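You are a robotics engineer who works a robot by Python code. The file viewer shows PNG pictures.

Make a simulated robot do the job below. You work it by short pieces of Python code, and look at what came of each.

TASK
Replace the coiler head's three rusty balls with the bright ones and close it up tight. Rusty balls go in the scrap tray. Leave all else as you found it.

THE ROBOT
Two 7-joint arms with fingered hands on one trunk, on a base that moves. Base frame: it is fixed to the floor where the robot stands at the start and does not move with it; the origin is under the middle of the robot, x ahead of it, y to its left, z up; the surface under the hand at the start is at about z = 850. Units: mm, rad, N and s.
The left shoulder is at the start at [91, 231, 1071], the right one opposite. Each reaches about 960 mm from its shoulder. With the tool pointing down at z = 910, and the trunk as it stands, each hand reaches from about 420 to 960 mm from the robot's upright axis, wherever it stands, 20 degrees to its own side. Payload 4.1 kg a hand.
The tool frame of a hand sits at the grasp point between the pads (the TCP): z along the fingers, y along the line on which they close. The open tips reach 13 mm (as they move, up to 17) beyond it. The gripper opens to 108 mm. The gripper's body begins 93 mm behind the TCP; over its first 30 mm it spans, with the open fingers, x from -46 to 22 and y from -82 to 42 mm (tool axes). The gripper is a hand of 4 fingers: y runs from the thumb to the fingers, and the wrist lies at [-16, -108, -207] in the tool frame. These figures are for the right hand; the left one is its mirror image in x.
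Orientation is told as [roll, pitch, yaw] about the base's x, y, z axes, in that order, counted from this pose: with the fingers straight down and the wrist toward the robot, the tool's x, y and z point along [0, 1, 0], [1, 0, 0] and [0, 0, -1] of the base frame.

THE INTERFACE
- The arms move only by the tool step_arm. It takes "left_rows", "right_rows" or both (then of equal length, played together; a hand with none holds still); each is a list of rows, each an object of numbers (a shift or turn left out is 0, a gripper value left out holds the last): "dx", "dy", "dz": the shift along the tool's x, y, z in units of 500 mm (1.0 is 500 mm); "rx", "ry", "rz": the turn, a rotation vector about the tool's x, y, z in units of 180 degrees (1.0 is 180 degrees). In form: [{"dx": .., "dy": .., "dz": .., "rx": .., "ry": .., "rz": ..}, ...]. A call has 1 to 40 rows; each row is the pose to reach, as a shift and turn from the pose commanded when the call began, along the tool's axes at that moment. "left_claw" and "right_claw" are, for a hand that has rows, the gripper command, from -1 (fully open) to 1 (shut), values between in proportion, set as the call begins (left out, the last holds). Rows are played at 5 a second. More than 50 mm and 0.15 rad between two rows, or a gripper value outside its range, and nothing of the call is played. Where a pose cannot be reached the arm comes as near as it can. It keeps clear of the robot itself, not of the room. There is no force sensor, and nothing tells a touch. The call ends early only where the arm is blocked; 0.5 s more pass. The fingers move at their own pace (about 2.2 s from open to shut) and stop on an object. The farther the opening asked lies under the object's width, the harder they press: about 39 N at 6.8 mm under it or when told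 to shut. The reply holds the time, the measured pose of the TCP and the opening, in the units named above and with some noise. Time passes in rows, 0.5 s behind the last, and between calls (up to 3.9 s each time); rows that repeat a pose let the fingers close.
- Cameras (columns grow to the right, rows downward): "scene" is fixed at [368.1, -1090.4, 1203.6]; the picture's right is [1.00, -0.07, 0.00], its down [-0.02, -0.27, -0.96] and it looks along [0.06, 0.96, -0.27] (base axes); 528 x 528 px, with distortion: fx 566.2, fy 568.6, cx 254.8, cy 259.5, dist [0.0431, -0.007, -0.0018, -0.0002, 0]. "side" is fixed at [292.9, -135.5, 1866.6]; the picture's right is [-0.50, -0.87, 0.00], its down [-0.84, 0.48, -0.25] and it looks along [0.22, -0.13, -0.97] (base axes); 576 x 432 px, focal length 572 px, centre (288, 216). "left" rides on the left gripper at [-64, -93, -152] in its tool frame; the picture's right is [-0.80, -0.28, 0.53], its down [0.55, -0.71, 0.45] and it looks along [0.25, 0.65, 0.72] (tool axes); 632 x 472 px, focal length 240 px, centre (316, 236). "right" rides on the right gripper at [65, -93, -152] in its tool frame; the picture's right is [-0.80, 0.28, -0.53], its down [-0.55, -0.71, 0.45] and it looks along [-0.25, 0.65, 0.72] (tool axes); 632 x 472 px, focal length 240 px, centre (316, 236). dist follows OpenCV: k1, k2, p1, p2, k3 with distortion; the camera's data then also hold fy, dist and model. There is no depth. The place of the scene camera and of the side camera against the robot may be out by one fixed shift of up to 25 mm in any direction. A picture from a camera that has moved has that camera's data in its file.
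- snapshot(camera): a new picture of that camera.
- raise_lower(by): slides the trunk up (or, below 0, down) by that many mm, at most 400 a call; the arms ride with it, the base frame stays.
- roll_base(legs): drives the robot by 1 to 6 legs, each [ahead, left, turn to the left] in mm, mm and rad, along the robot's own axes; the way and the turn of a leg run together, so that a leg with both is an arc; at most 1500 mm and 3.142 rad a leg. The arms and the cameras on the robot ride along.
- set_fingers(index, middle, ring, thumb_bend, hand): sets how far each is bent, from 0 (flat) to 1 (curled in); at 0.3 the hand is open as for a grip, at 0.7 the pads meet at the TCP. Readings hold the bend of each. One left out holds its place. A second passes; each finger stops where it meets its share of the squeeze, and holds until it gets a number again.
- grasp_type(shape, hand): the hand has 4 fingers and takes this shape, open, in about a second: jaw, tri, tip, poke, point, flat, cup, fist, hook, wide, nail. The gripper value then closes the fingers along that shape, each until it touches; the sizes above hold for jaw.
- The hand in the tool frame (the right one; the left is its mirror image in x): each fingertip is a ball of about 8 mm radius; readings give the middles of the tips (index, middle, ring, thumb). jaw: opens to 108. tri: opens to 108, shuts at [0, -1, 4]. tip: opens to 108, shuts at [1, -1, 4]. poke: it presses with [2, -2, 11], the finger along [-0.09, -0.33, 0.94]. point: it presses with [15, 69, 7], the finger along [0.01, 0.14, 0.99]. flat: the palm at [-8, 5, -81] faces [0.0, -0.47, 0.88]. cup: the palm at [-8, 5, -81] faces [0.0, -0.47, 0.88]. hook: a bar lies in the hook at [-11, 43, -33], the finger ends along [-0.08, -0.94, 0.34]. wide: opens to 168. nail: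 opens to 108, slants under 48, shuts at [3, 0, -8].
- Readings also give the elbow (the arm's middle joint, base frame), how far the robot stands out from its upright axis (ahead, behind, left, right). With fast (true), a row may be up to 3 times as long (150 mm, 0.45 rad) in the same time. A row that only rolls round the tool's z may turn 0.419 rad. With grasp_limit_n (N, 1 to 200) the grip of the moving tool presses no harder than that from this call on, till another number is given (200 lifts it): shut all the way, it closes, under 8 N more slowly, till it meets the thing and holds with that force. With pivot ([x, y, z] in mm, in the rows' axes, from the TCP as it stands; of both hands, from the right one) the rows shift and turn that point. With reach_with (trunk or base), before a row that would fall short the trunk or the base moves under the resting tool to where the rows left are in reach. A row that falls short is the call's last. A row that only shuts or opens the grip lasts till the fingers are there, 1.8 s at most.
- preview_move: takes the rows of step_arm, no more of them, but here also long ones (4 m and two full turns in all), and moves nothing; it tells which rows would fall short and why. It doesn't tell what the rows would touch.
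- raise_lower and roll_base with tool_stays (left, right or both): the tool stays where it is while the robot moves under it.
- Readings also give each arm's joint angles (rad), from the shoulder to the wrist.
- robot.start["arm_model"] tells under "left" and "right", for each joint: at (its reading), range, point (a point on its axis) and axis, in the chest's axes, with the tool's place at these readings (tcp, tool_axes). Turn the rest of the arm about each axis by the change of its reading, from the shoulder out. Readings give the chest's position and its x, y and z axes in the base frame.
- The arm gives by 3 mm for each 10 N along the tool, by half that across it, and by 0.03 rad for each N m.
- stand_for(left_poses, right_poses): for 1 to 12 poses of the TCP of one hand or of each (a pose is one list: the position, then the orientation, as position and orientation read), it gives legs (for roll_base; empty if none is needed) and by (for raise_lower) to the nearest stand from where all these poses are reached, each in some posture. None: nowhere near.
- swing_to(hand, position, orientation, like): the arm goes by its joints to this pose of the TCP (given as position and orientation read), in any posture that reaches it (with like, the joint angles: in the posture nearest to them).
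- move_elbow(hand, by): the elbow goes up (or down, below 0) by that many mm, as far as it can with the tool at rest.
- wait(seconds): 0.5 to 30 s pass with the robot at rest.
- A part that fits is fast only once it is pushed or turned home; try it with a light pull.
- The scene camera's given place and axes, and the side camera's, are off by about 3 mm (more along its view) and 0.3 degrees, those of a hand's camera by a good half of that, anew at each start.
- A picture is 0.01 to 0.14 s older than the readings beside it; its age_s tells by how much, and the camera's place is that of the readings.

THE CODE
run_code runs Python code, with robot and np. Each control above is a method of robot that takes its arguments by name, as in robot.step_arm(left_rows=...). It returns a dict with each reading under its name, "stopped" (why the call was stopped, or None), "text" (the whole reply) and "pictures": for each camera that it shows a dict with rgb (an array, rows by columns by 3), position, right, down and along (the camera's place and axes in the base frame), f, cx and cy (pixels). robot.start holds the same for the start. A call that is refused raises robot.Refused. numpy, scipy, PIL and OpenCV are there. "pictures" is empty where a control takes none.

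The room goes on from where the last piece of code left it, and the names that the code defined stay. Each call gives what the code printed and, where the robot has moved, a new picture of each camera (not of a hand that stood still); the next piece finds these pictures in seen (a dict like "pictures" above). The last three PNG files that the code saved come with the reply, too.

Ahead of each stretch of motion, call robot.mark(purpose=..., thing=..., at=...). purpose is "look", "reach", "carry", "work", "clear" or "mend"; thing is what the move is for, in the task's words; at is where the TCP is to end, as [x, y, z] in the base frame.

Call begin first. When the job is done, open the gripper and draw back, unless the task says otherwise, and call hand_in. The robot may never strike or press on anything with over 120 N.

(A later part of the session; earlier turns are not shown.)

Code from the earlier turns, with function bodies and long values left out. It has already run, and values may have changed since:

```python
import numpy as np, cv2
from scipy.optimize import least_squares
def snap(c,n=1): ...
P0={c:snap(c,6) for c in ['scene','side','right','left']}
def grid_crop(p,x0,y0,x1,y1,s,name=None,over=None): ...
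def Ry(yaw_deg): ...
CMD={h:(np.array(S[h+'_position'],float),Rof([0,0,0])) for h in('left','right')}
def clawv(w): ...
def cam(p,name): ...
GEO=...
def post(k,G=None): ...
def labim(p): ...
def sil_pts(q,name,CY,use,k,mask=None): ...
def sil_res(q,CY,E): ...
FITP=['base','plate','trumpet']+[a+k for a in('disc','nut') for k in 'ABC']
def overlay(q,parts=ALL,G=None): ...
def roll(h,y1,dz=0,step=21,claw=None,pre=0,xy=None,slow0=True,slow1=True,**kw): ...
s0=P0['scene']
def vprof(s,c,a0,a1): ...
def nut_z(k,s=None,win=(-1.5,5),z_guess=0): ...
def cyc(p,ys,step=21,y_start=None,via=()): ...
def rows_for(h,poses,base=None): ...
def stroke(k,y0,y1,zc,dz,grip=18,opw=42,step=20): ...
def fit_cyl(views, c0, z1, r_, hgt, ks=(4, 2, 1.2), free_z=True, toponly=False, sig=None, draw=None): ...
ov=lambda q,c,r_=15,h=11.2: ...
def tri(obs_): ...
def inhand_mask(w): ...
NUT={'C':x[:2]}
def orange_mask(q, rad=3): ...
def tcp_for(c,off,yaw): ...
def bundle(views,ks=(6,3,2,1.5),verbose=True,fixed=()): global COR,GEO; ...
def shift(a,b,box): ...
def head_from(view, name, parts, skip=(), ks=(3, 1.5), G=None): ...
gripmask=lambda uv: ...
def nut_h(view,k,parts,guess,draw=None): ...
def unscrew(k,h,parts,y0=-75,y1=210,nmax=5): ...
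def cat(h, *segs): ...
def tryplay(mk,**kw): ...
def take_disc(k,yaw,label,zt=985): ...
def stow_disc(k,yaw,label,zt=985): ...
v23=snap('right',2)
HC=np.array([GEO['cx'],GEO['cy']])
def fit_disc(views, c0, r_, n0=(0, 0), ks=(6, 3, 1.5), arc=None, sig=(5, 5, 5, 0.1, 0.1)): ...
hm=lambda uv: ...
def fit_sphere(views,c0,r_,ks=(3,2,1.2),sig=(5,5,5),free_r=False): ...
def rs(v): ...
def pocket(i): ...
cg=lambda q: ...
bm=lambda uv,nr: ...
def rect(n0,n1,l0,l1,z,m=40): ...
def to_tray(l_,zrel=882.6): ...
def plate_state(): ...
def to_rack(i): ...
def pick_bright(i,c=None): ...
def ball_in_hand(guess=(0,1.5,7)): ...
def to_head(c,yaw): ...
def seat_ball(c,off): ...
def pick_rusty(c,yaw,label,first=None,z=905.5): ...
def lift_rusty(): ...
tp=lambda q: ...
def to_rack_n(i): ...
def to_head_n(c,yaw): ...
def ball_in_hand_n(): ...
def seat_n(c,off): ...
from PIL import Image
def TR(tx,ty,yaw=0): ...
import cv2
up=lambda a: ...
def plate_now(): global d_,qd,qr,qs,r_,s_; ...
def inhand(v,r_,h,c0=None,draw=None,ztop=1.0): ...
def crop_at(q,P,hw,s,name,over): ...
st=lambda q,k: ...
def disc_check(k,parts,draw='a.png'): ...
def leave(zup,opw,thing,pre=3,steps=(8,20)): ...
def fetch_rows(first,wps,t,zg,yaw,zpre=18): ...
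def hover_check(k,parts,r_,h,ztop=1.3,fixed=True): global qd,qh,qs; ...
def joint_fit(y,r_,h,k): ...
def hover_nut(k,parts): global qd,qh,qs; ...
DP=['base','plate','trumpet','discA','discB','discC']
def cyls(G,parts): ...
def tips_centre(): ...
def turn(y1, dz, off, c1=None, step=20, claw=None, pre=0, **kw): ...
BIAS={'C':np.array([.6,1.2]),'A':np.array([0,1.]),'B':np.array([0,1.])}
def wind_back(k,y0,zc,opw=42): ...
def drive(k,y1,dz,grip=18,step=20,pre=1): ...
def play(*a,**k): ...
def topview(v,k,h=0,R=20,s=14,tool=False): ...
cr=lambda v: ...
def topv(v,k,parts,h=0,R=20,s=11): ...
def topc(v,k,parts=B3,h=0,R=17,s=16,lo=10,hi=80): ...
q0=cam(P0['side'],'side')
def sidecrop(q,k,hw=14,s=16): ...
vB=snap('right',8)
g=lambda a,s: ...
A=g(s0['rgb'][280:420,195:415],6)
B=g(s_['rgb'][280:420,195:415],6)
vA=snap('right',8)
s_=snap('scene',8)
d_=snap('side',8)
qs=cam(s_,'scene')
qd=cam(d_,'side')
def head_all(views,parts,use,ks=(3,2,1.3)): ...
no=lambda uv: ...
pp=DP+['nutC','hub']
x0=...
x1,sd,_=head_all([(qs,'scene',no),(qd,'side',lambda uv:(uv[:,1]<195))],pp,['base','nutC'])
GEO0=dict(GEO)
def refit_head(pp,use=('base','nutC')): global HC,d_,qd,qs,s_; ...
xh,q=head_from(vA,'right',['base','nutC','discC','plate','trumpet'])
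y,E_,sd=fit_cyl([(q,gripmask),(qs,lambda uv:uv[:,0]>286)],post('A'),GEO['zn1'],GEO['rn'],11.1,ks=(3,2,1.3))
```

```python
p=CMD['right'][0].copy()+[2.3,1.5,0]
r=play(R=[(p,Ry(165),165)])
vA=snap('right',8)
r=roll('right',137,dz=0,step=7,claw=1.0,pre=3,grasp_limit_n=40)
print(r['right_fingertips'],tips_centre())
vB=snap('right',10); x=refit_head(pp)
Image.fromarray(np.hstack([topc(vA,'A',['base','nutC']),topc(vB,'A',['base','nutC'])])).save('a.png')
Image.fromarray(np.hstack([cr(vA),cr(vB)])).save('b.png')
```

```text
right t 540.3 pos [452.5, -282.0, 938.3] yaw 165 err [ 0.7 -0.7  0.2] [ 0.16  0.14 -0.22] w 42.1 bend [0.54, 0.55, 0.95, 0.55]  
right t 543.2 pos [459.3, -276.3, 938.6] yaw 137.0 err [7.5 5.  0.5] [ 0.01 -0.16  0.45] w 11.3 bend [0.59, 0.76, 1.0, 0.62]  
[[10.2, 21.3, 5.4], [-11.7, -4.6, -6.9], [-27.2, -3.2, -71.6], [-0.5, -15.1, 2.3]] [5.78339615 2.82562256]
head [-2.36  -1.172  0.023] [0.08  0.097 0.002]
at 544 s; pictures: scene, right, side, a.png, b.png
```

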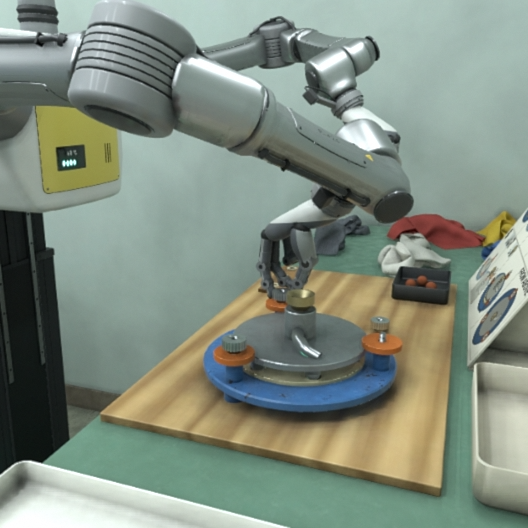

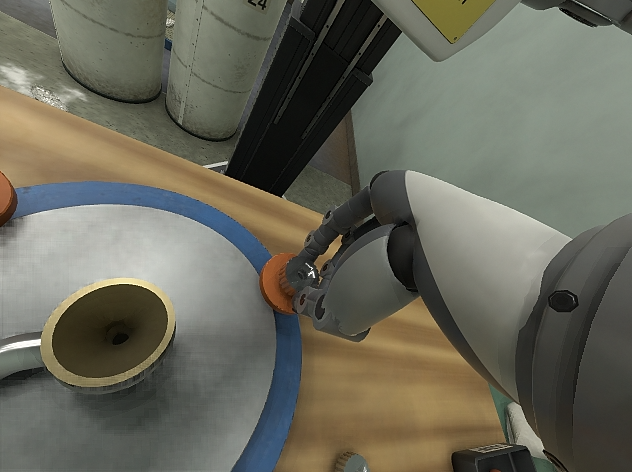

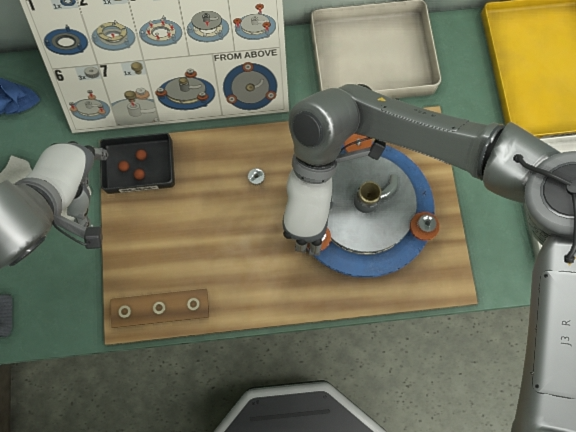

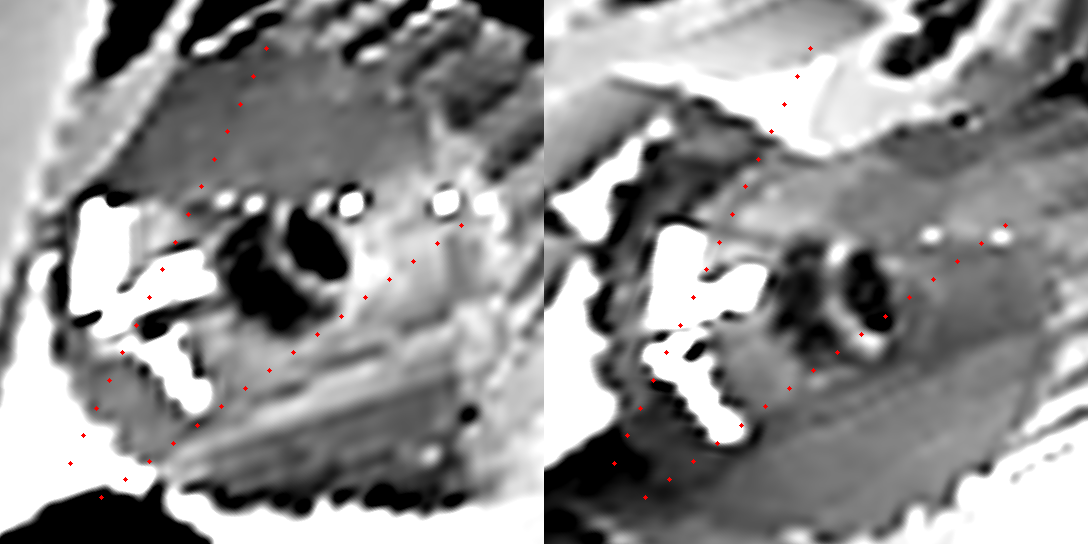

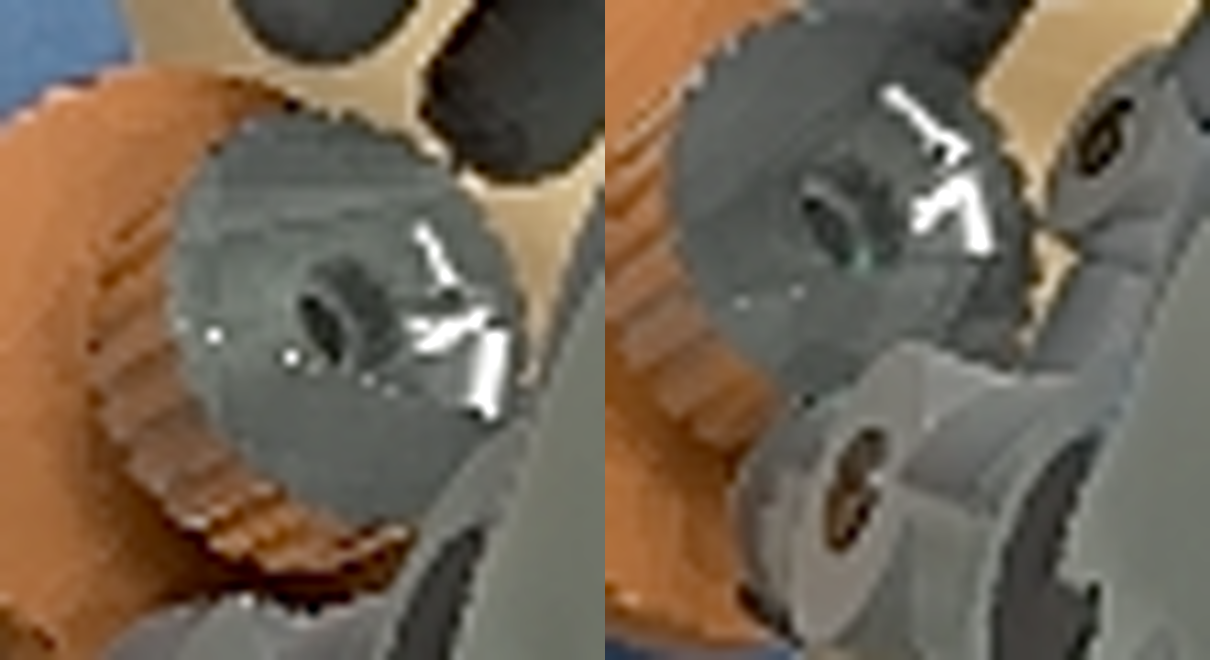

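```python
p=CMD['right'][0].copy()
robot.mark(purpose='clear',thing='second knurled nut',at=[p[0]+4,p[1]+3,966])
rows=[(p+[4,2.7,0],Ry(137),137),(p+[5,3.3,0],Ry(137),137),(p+[4.5,3,.5],Ry(137),137),(p+[3,2,1],Ry(137),137),(p+[2,1,2],Ry(137),137),(p+[1,0,8],Ry(137),137),(p+[1,0,18],Ry(137),137),(p+[2,0,28],Ry(137),137)]
r=play(R=rows,rc=clawv(48))
GEO.update(cx=GEO['cx']-2.2,cy=GEO['cy']-1.15,phi=GEO['phi']+.02)
pp=DP+['nutC','nutA','hub']
x=refit_head(pp); print(GEO['cx']+x[0]+.17-GEO0['cx'],GEO['cy']+x[1]-GEO0['cy'],np.degrees(GEO['phi']+x[2]-.003-GEO0['phi']))
vA=snap('right',6)
y,E_,sd=fit_cyl([(qd,None),(qs,None)],NUT['B'],877.5,GEO['rn'],11.1,ks=(3,1.5),sig=(5,5,.3)); print('nut B',y.round(1),sd.round(2))
print(r['right_joint angles'],r['right_elbow'])
```

```text
right t 546.2 pos [454.0, -280.8, 967.7] yaw 137 err [0.2 0.5 1.6] [-0.28 -0.05  0.05] w 48.7 bend [0.52, 0.52, 0.95, 0.51]  
head [-0.072  0.095 -0.   ] [0.08  0.095 0.002]
-0.03221016030636292 0.4545467677480701 -0.42319101614642546
nut B [ 611.4 -252.7  877.5] [0.2  0.24 0.15]
[1.51, 0.714, -1.667, 1.374, -0.817, 1.457, 1.094] [265.6, -515.5, 1258.5]
at 546 s; pictures: scene, right, side
```

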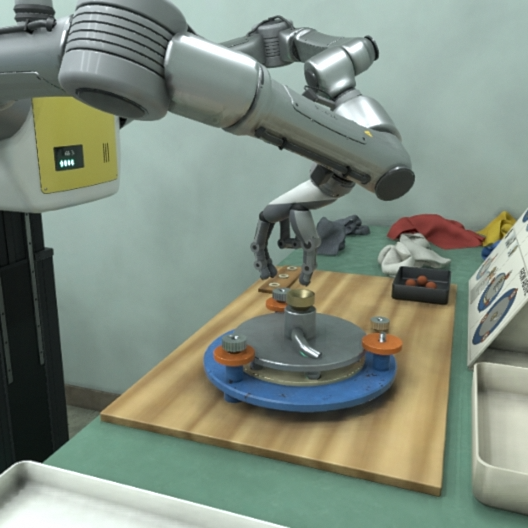

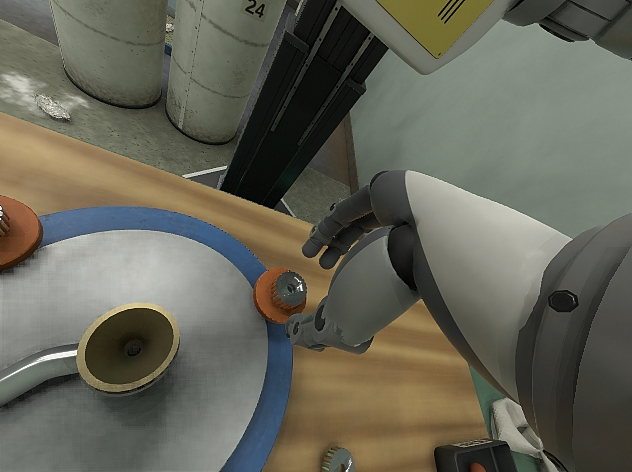

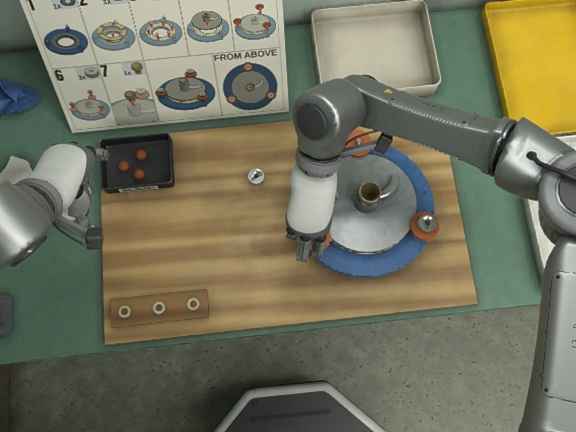

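```python
GEO.update(cx=GEO['cx']+x[0]+.17,cy=GEO['cy']+x[1],phi=GEO['phi']+x[2]-.003); HC=np.array([GEO['cx'],GEO['cy']])
NUT['B']=np.array([611.4,-252.5])
t=tcp_for(NUT['B'],[.8,-.3],118)
robot.mark(purpose='reach',thing='third knurled nut',at=[*t,875.3])
P_=cat('right',([(np.r_[505,-270,970],131),(np.r_[t,935],118),(np.r_[t,912],118)],dict(v=32,blend=25,endv=.5)),([(np.r_[t,897],118)],dict(v=10)))
r=play(R=P_,rc=clawv(44))
v=snap('right',2); q=cam(v,'right')
y,E_,sd=fit_cyl([(q,None)],NUT['B'],877.5,GEO['rn'],11.1,ks=(4,2,1.5),sig=(5,5,.3)); print(y.round(1),sd.round(2),(y[:2]-np.array(r['right_position'][:2])).round(1))
grid_crop(q,240,230,360,350,7,'a.png',ov(q,y)); print(r['right_joint angles'],r['right_elbow'])
d_=snap('side',8); qd=cam(d_,'side')
Image.fromarray(np.hstack([sidecrop(q0,'A'),sidecrop(qd,'A')])).save('b.png')
```

```text
right t 548.5 pos [614.2, -252.3, 897.0] yaw 118.0 err [ 2.2 -0.4  0. ] [0.1  0.05 0.2 ] w 43.6 bend [0.54, 0.54, 0.95, 0.53]  
[ 611.3 -251.   877.5] [0.1  0.21 0.28] [-2.9  1.3]
[1.426, 0.215, -1.719, 0.398, -0.665, 1.59, 0.984] [348.1, -364.1, 1168.1]
at 549 s; pictures: scene, right, side, a.png, b.png
```

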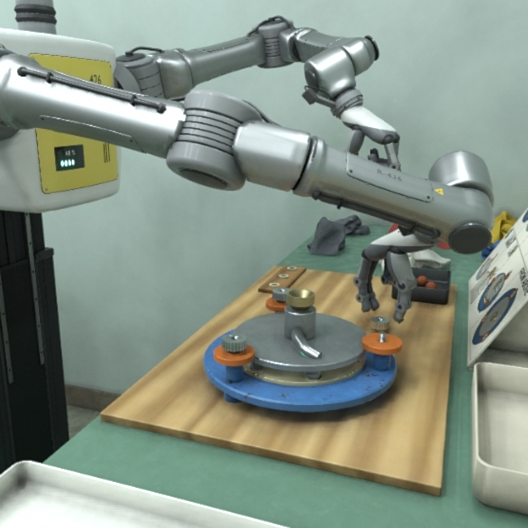

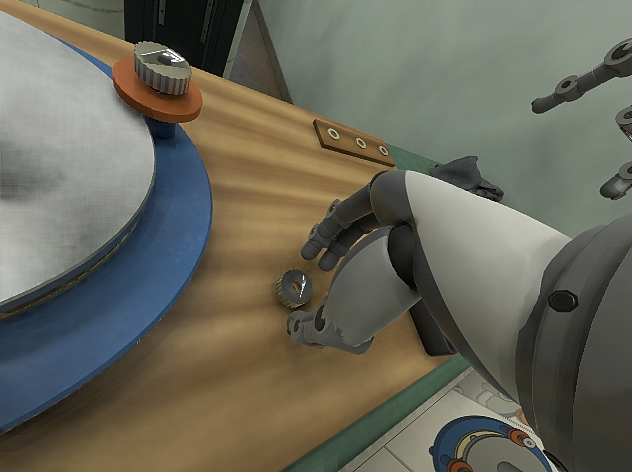

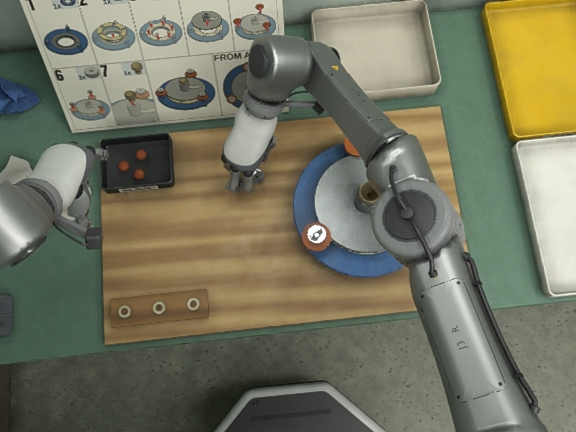

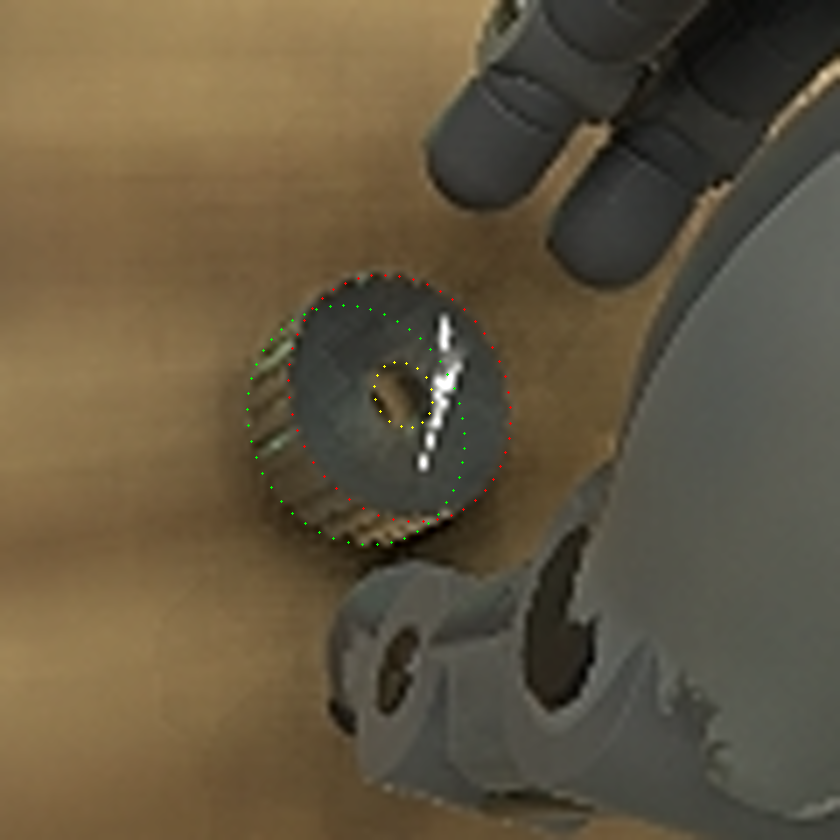

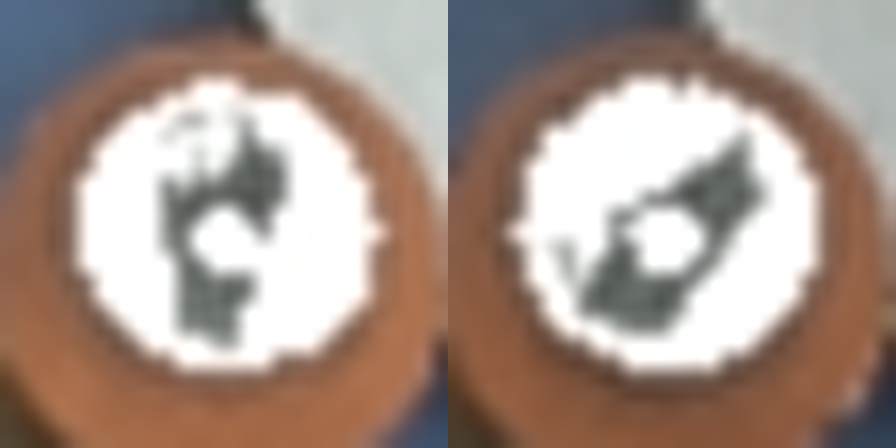

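```python
vside=snap('right',10); s_A=snap('scene',20)
p=CMD['right'][0].copy(); t=p[:2]+[-2.0,.9]
r=play(R=[(np.r_[t,z_],Ry(118),118) for z_ in (893,886,879,876,875.5)])
v=snap('right',2); q=cam(v,'right')
y,E_,sd=fit_cyl([(q,gripmask)],NUT['B'],877.5,GEO['rn'],11.1,ks=(3,1.5),sig=(5,5,.3)); print(y.round(1),sd.round(2),(y[:2]-np.array(r['right_position'][:2])).round(1))
assert sd[0]<.35 and np.linalg.norm(y[:2]-r['right_position'][:2])<3.5
p=CMD['right'][0].copy()
r=play(R=[(p,Ry(118),118)],rc=1.0,grasp_limit_n=18)
print(r['right_fingertips'],tips_centre())
assert 15<r['right_gripper_width']<31
off=np.clip(tips_centre(),-2,2)
t=tcp_for(post('B'),off,200)+[-.5,1.2]
robot.mark(purpose='carry',thing='third knurled nut',at=[*t,943])
P_=cat('right',([(np.r_[p[:2],898],118)],dict(v=14,endv=1)),([(np.r_[p[:2]+[-14,-20],962],126),(np.r_[575,-370,975],160),(np.r_[t+[2,4],976],196),(np.r_[t,966],200)],dict(v=32,w=.145,blend=28,endv=.5)),([(np.r_[t,954],200)],dict(v=8)))
r=play(R=P_); print(r['right_joint angles'],r['right_elbow'],r["right joints allow a turn about the tool's z of"])
DP2=DP+['nutA','nutC']
y,z=hover_nut('B',DP2)
```

```text
right t 550.7 pos [609.3, -251.6, 877.5] yaw 118 err [-0.7 -0.6  2. ] [0.1  0.05 0.2 ] w 43.6 bend [0.54, 0.54, 0.95, 0.53]  
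[ 611.7 -251.8  877.5] [0.14 0.28 0.3 ] [ 2.4 -0.2]
right t 552.4 pos [609.4, -251.1, 877.5] yaw 118 err [-0.6 -0.1  2. ] [0.1  0.05 0.2 ] w 20.2 bend [0.64, 0.64, 0.98, 0.6]  
[[9.6, 15.4, 5.3], [-8.4, 15.9, 4.5], [-27.1, -7.5, -63.9], [-1.3, -22.2, 2.9]] [ 0.10341883 -2.22692195]
right t 557.0 pos [560.0, -435.1, 954.2] yaw 200.0 err [1.4 0.8 0.2] [ 0.13 -0.01  0.09] w 19.0 bend [0.64, 0.64, 1.0, 0.6]  
[1.655, 0.41, -2.051, 0.648, -1.086, 1.834, -0.37] [334.7, -415.2, 1268.0] [3.316, -2.618]
rel post [0.55 0.24] 956.0 [0.68 0.14 0.87] head [-0.83  1.2   0.19]
joint [-0.02  0.33] 955.4 [0.15 0.13 0.17]
at 557 s; pictures: scene, right, side, a.png, b.png, c.png
```

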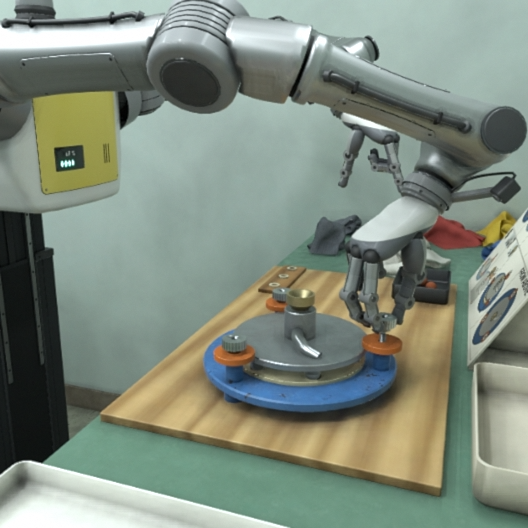

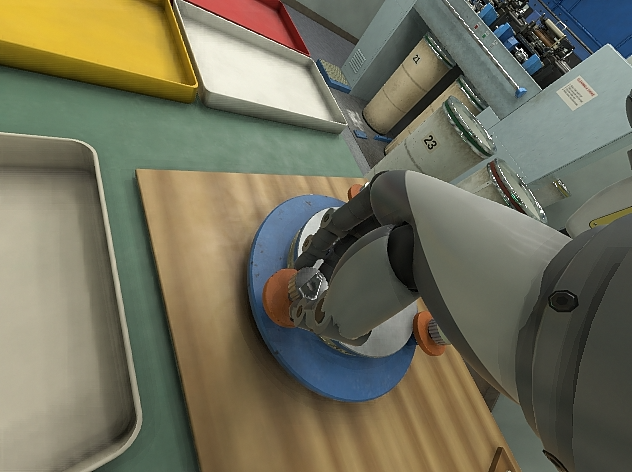

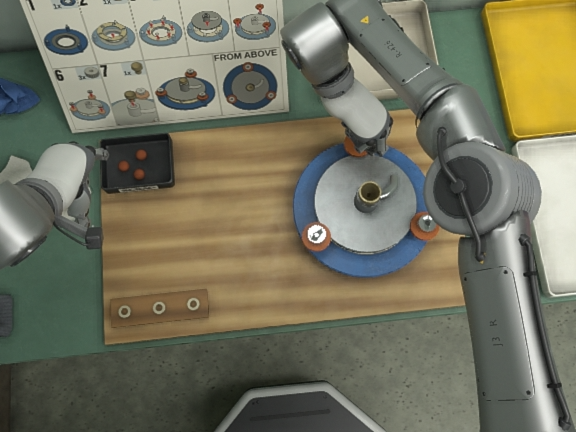

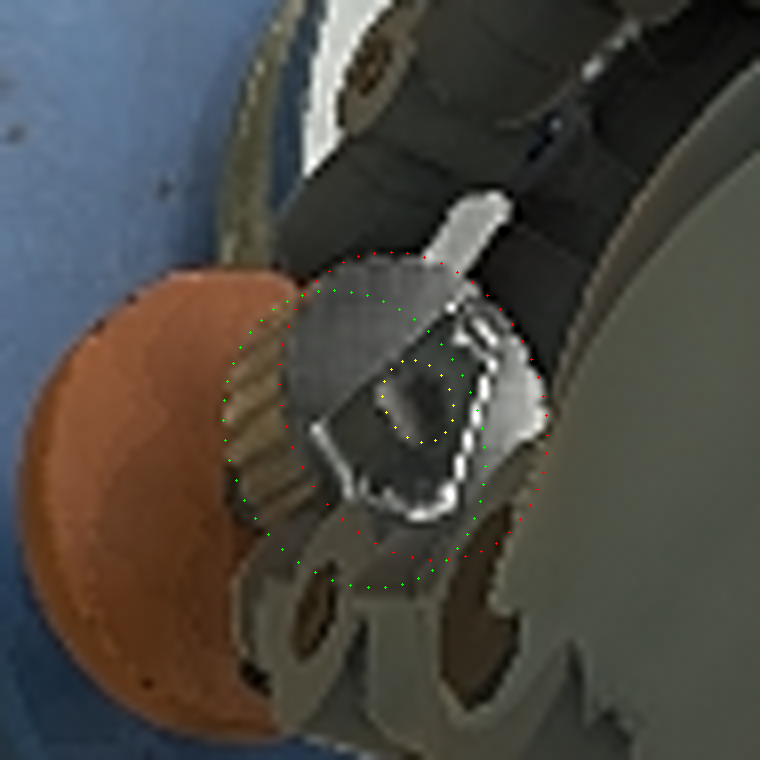

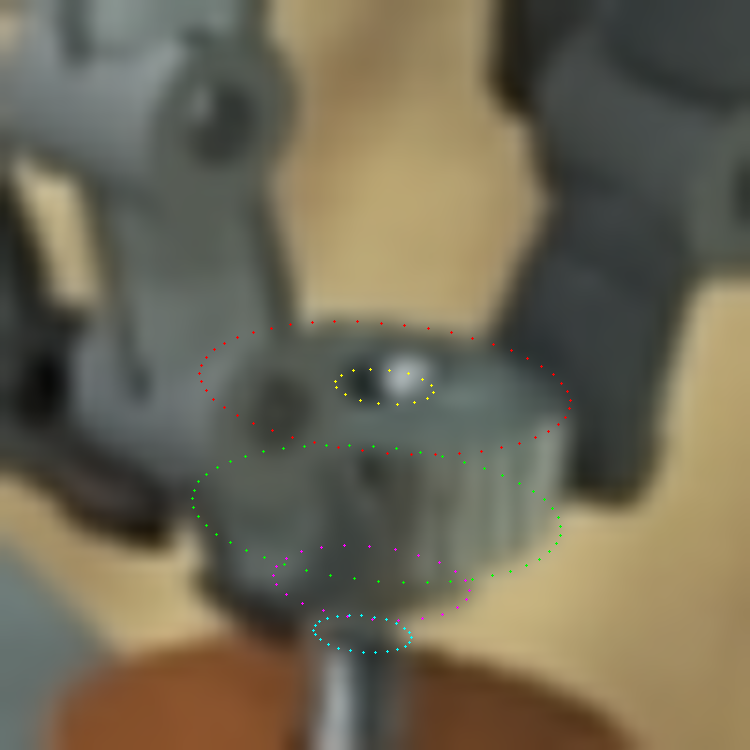

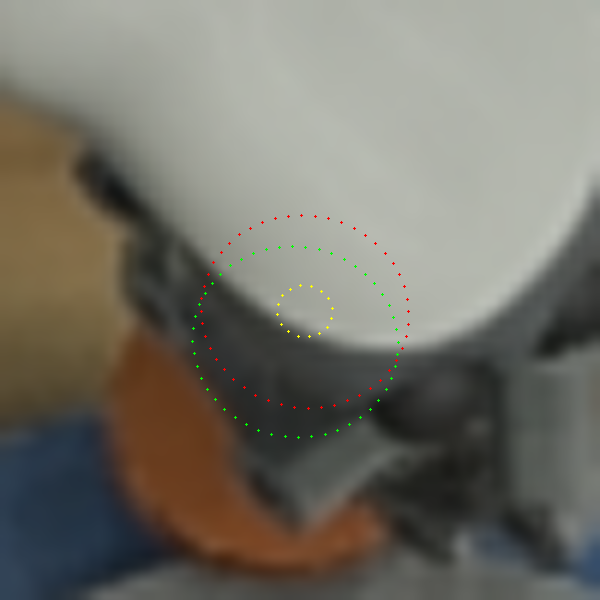

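```python
d=np.array([-.15,-.3])
p=CMD['right'][0].copy(); t=p[:2]+d
r=play(R=[(np.r_[t,z_],Ry(200),200) for z_ in (952.3,950,947.5,945,943.2,942.4)])
y,z=hover_nut('B',DP2); print('height',z[2]-GEO['zn1'], nut_z('B',z_guess=4),tips_centre())
vA=snap('right',4); Image.fromarray(np.hstack([topc(v23,'B'),topc(vA,'B',h=z[2]-GEO['zn1'])])).save('c.png')
```

```text
right t 558.7 pos [558.0, -436.1, 943.9] yaw 200 err [-0.4  0.1  1.5] [ 0.17 -0.12  0.09] w 18.7 bend [0.64, 0.64, 1.0, 0.6]  
rel post [ 0.4  -0.23] 945.7 [0.67 0.14 0.87] head [-0.64  0.81 -0.04]
joint [-0.16 -0.12] 945.2 [0.15 0.13 0.15]
height 4.796172418811125 [np.float64(5.94), np.float64(5.27)] [-1.43717652 -1.29939926]
at 559 s; pictures: scene, right, side, a.png, b.png, c.png
```

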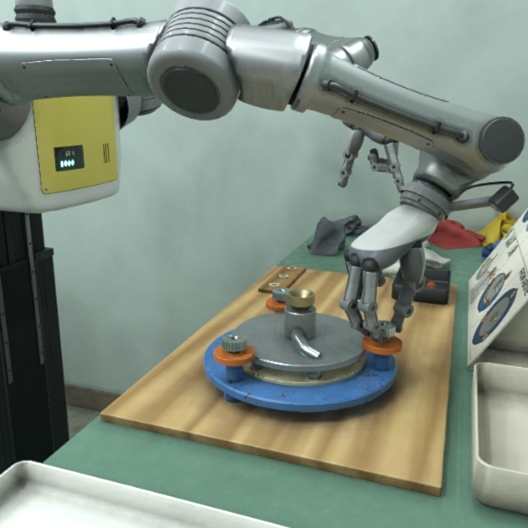

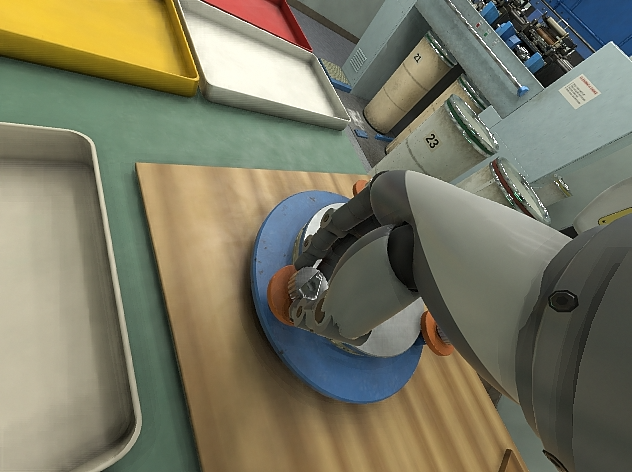

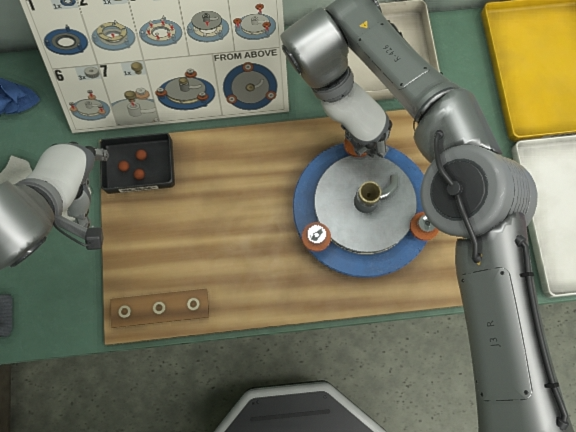

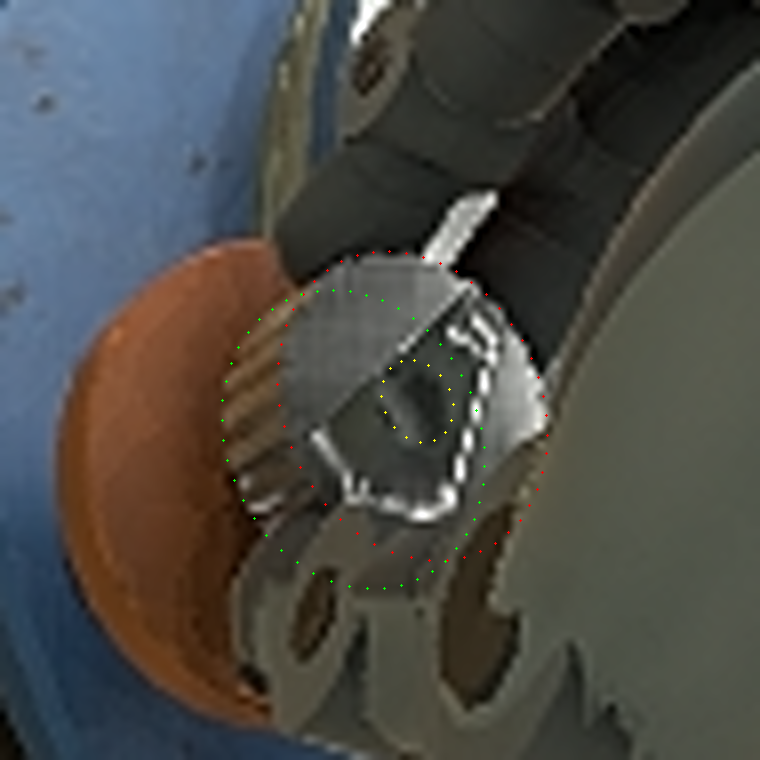

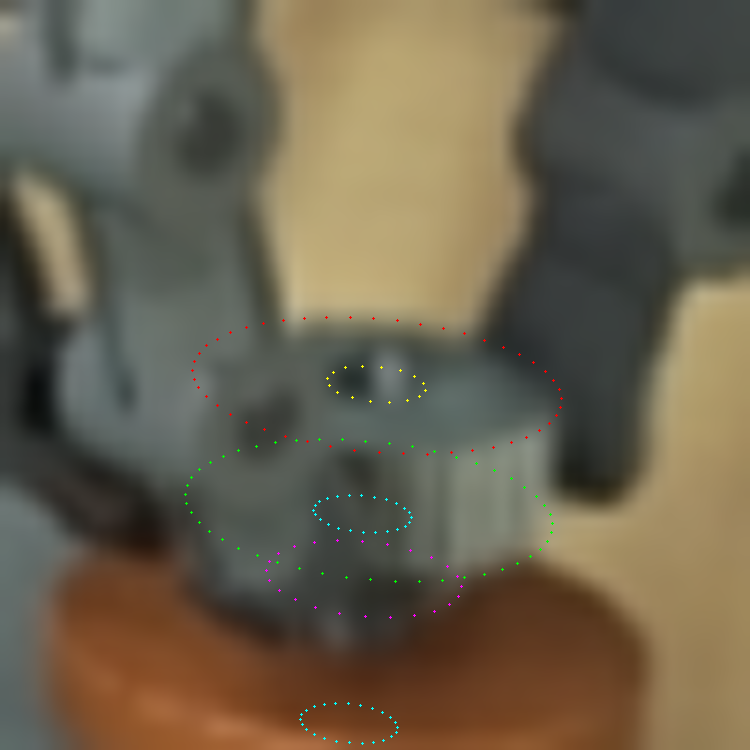

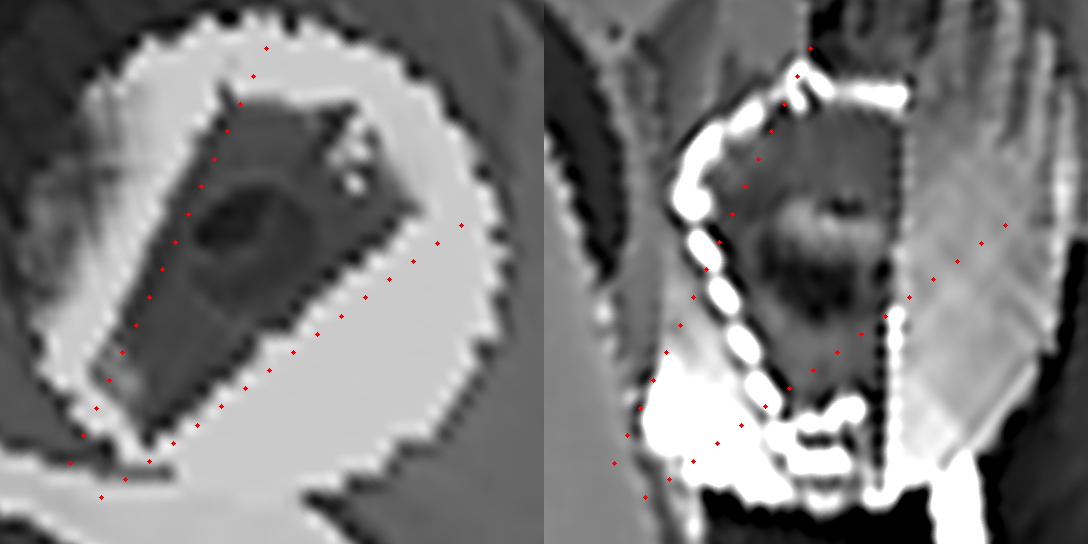

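```python
pB=np.r_[post('B'),941]
for ys in ([45,345],[45,360],[35,335]): print(ys,cyc(pB,ys))
BIAS['B']=np.array([-.6,.5])
assert cyc(pB,[45,345])=='ok'
robot.mark(purpose='work',thing='third knurled nut',at=[*post('B'),939])
r=turn(45,-.8,[0,-2.0],c1=post('B')+BIAS['B'])
print(r['right_joint angles'],r["right joints allow a turn about the tool's z of"])
r=wind_back('B',345,938.2+4.5); print(r['right_joint angles'],r['right_elbow'],r["right joints allow a turn about the tool's z of"])
vA=snap('right',4); hh=nut_h(vA,'B',DP2,[3,4,5],'a.png'); print(hh,np.round(np.array(nut_z('B',z_guess=4.3,win=(-1.5,2)))-[.18,.45],2))
Image.fromarray(np.hstack([topc(v23,'B'),topc(vA,'B',h=hh[0])])).save('c.png')
```

```text
[45, 345] ok
[45, 360] ok
[35, 335] ok
right t 561.3 pos [560.6, -435.3, 943.8] yaw 45.0 err [-1.2 -0.7  2.2] [0.08 0.16 0.03] w 18.7 bend [0.64, 0.64, 1.0, 0.6]  
[1.417, 0.983, -1.735, 1.307, -0.726, 0.682, 2.07] [0.698, -1.745]
right t 566.5 pos [559.9, -438.7, 942.8] yaw 345.0 err [-0.5 -2.7  0.1] [-0.45 -0.12  0.33] w 42.4 bend [0.54, 0.55, 0.95, 0.54]  
[1.855, 0.866, -2.166, 1.595, -1.915, 0.503, -1.871] [222.6, -524.6, 1380.5] [5.934, -0.175]
(4.85, 10.8) [4.71 4.52]
at 566 s; pictures: scene, right, side, a.png, c.png
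```

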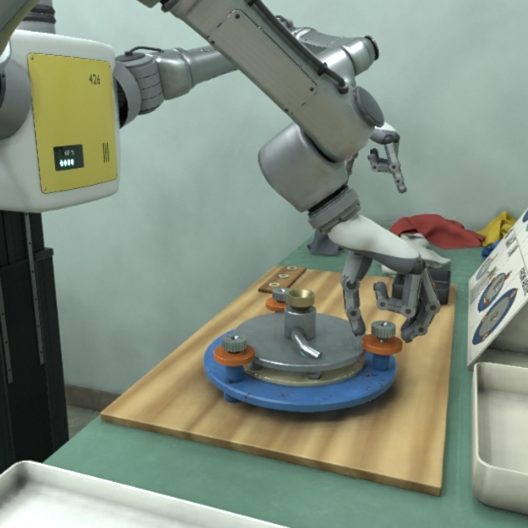

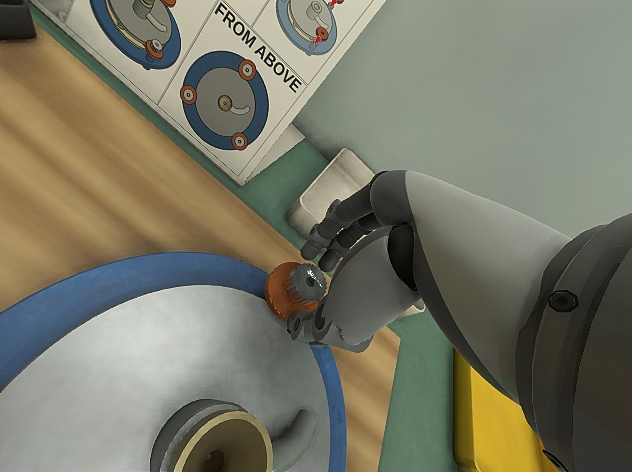

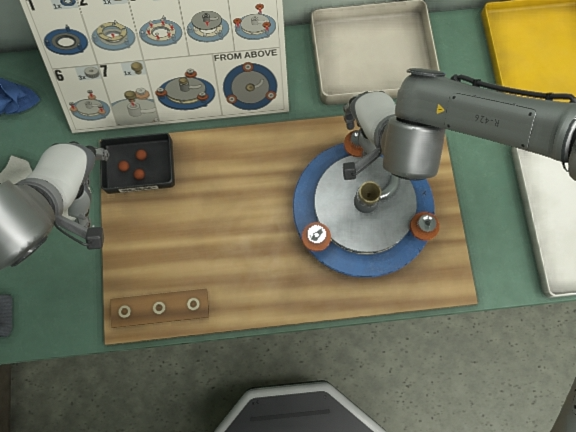

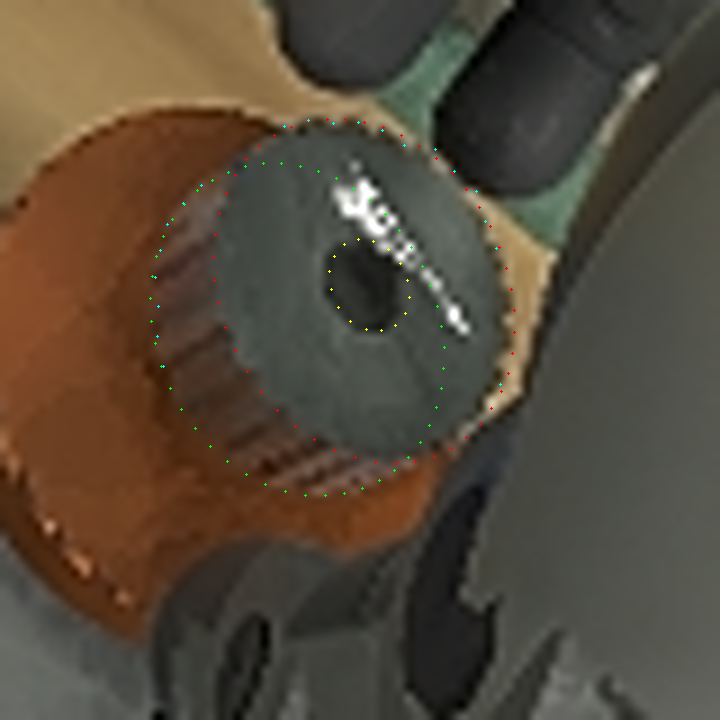

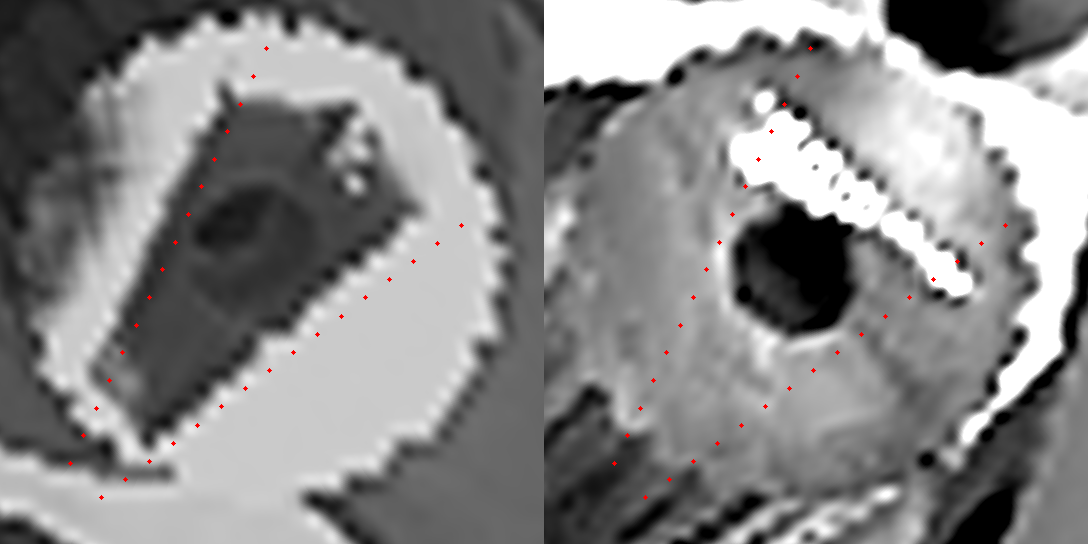

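```python
H=4.65; TOT=155; BIAS['B']=np.array([-.3,1.0])
for i in range(4):
    dH=1.25*300/360
    r=drive('B',45,-dH); H-=dH; TOT+=300
    r=wind_back('B',345 if i<3 else 265,938.2+max(H,0))
    sz=np.array(nut_z('B',z_guess=H,win=(-1.5,2)))-[.18,.45]; vA=snap('right',3); hh=nut_h(vA,'B',DP2,[H-1,H,H+1],'a.png')
    print('turned',TOT,'expected',round(H,2),'scene',sz.round(2),'hand',hh,r['right_joint angles'])
    m=np.median([sz[0],sz[1],hh[0]])
    if abs(m-H)>.5: break
vA=snap('right',10); x=refit_head(pp)
Image.fromarray(np.hstack([topc(v23,'B'),topc(vA,'B',h=H)])).save('c.png')
```

```text
right t 571.2 pos [563.4, -437.4, 942.1] yaw 45.0 err [ 3.  -1.4  0.4] [-0.2  -0.04 -0.08] w 18.1 bend [0.61, 0.66, 1.0, 0.61]  
right t 576.3 pos [560.7, -436.1, 943.0] yaw 345.0 err [-0.  -0.6  1.2] [-0.27 -0.11  0.27] w 43.0 bend [0.54, 0.55, 0.95, 0.53]  
turned 455 expected 3.61 scene [3.76 3.57] hand (3.69, 9.6) [1.862, 0.859, -2.182, 1.59, -1.901, 0.487, -1.874]
right t 581.0 pos [562.5, -438.1, 943.0] yaw 45.0 err [ 1.8 -2.6  2.2] [ 0.12 -0.04  0.03] w 18.7 bend [0.62, 0.65, 1.0, 0.61]  
right t 586.6 pos [560.2, -436.4, 941.3] yaw 345.0 err [-0.5 -0.9  0.5] [-0.23 -0.18 -0.18] w 41.3 bend [0.55, 0.55, 0.95, 0.55]  
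turned 755 expected 2.57 scene [2.41 2.62] hand (2.36, 9.6) [1.859, 0.852, -2.182, 1.592, -1.92, 0.492, -1.843]
right t 591.3 pos [561.4, -436.4, 940.9] yaw 45.0 err [ 0.7 -0.9  1.2] [ 0.    0.16 -0.19] w 20.8 bend [0.63, 0.64, 1.0, 0.61]  
right t 596.3 pos [561.5, -435.9, 940.2] yaw 345.0 err [ 0.8 -0.4  0.5] [-0.48 -0.23  0.39] w 43.6 bend [0.54, 0.54, 0.95, 0.53]  
turned 1055 expected 1.52 scene [1.36 1.27] hand (1.51, 9.8) [1.852, 0.86, -2.164, 1.593, -1.918, 0.504, -1.868]
right t 601.4 pos [561.7, -435.5, 939.9] yaw 45.0 err [ 1.  -0.   1.2] [ 0.    0.16 -0.19] w 17.4 bend [0.63, 0.64, 1.0, 0.6]  
right t 606.3 pos [561.1, -436.3, 937.9] yaw 265.0 err [ 0.4 -0.8 -0.8] [ 0.07  0.17 -0.11] w 41.4 bend [0.54, 0.55, 0.95, 0.54]  
turned 1355 expected 0.48 scene [2.16 2.02] hand (0.17, 8.5) [1.845, 0.534, -2.176, 1.255, -1.489, 1.293, -0.902]
head [-0.14  -0.077  0.002] [0.076 0.088 0.002]
at 606 s; pictures: scene, right, side, a.png, c.png
```

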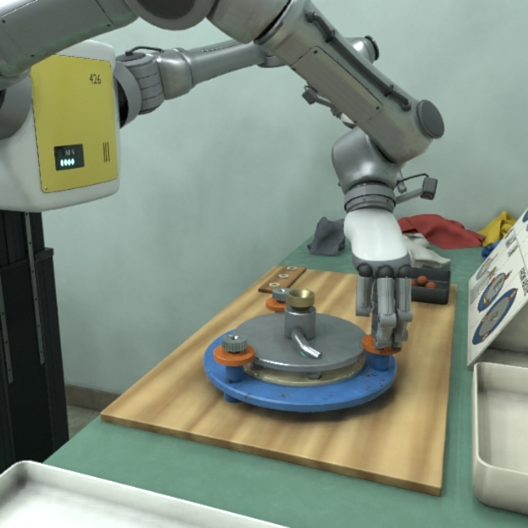

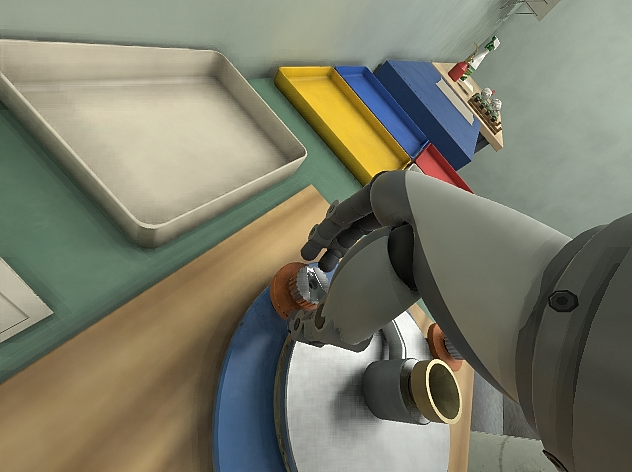

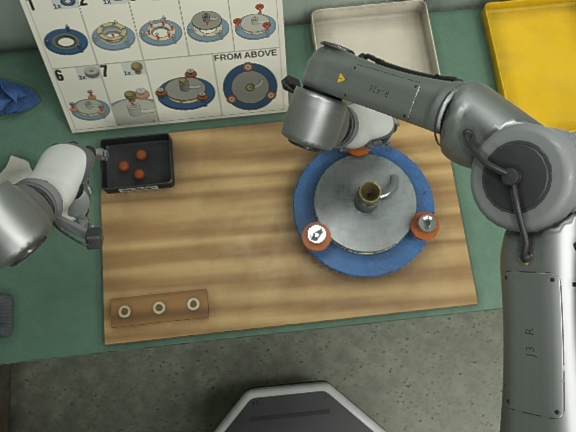

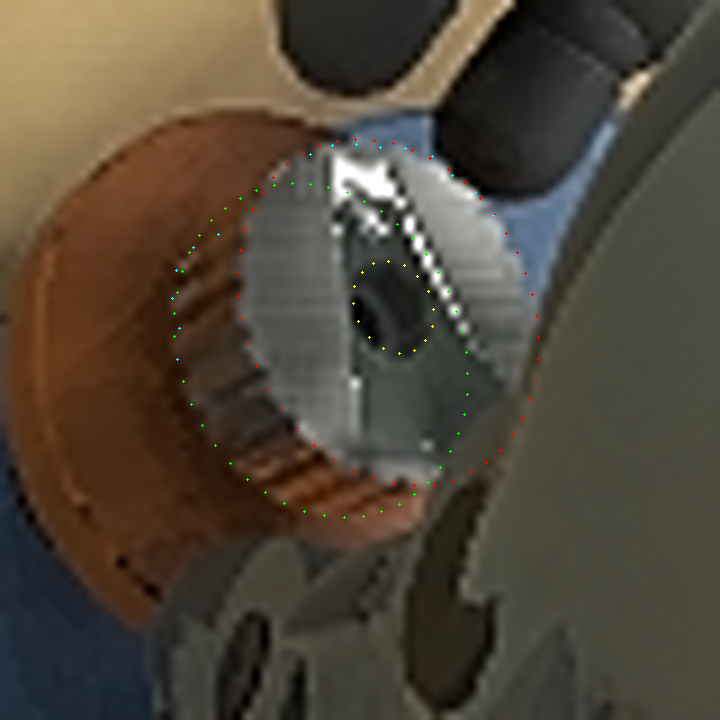

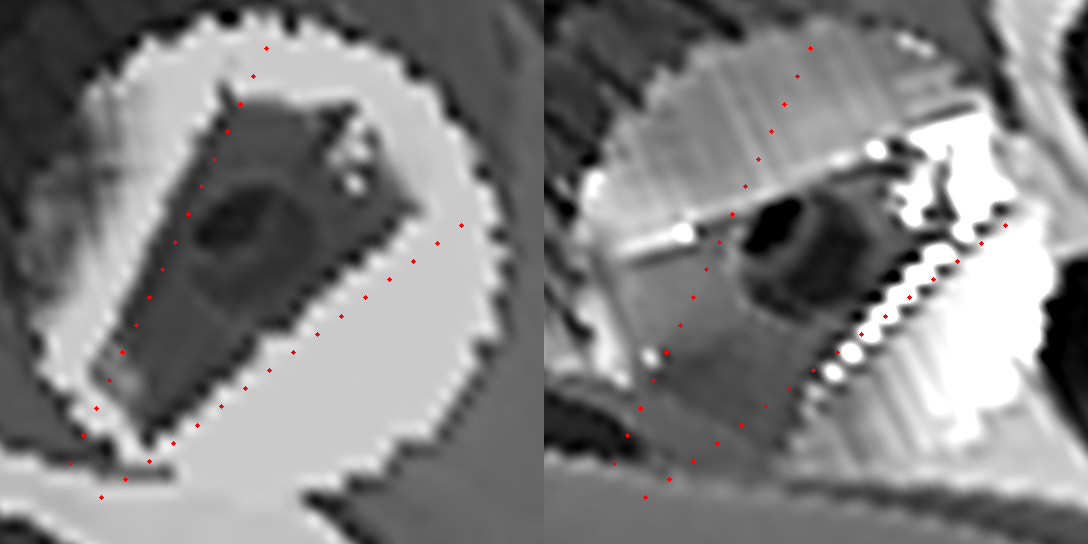

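```python
r=drive('B',68,-.4,grip=28,step=16,pre=2)
print(r['right_fingertips'],tips_centre())
vB=snap('right',10); print(nut_h(vB,'B',DP2,[-1,0,1])); x=refit_head(pp)
Image.fromarray(np.hstack([topc(vA,'B'),topc(vB,'B')])).save('a.png')
Image.fromarray(np.hstack([cr(vA),cr(vB)])).save('b.png')
```

```text
right t 610.9 pos [560.6, -436.1, 937.9] yaw 68.0 err [-0.1 -0.6 -0.4] [0.26 0.33 0.41] w 17.6 bend [0.63, 0.62, 1.0, 0.61]  
[[12.1, 16.1, 4.3], [-8.1, 17.8, 3.8], [-26.6, -4.4, -71.0], [-1.8, -20.0, 3.1]] [ 0.55820084 -0.18196653]
(0.47, 9.5)
head [ 0.211 -0.288  0.007] [0.073 0.086 0.002]
at 611 s; pictures: scene, right, side, a.png, b.png
```

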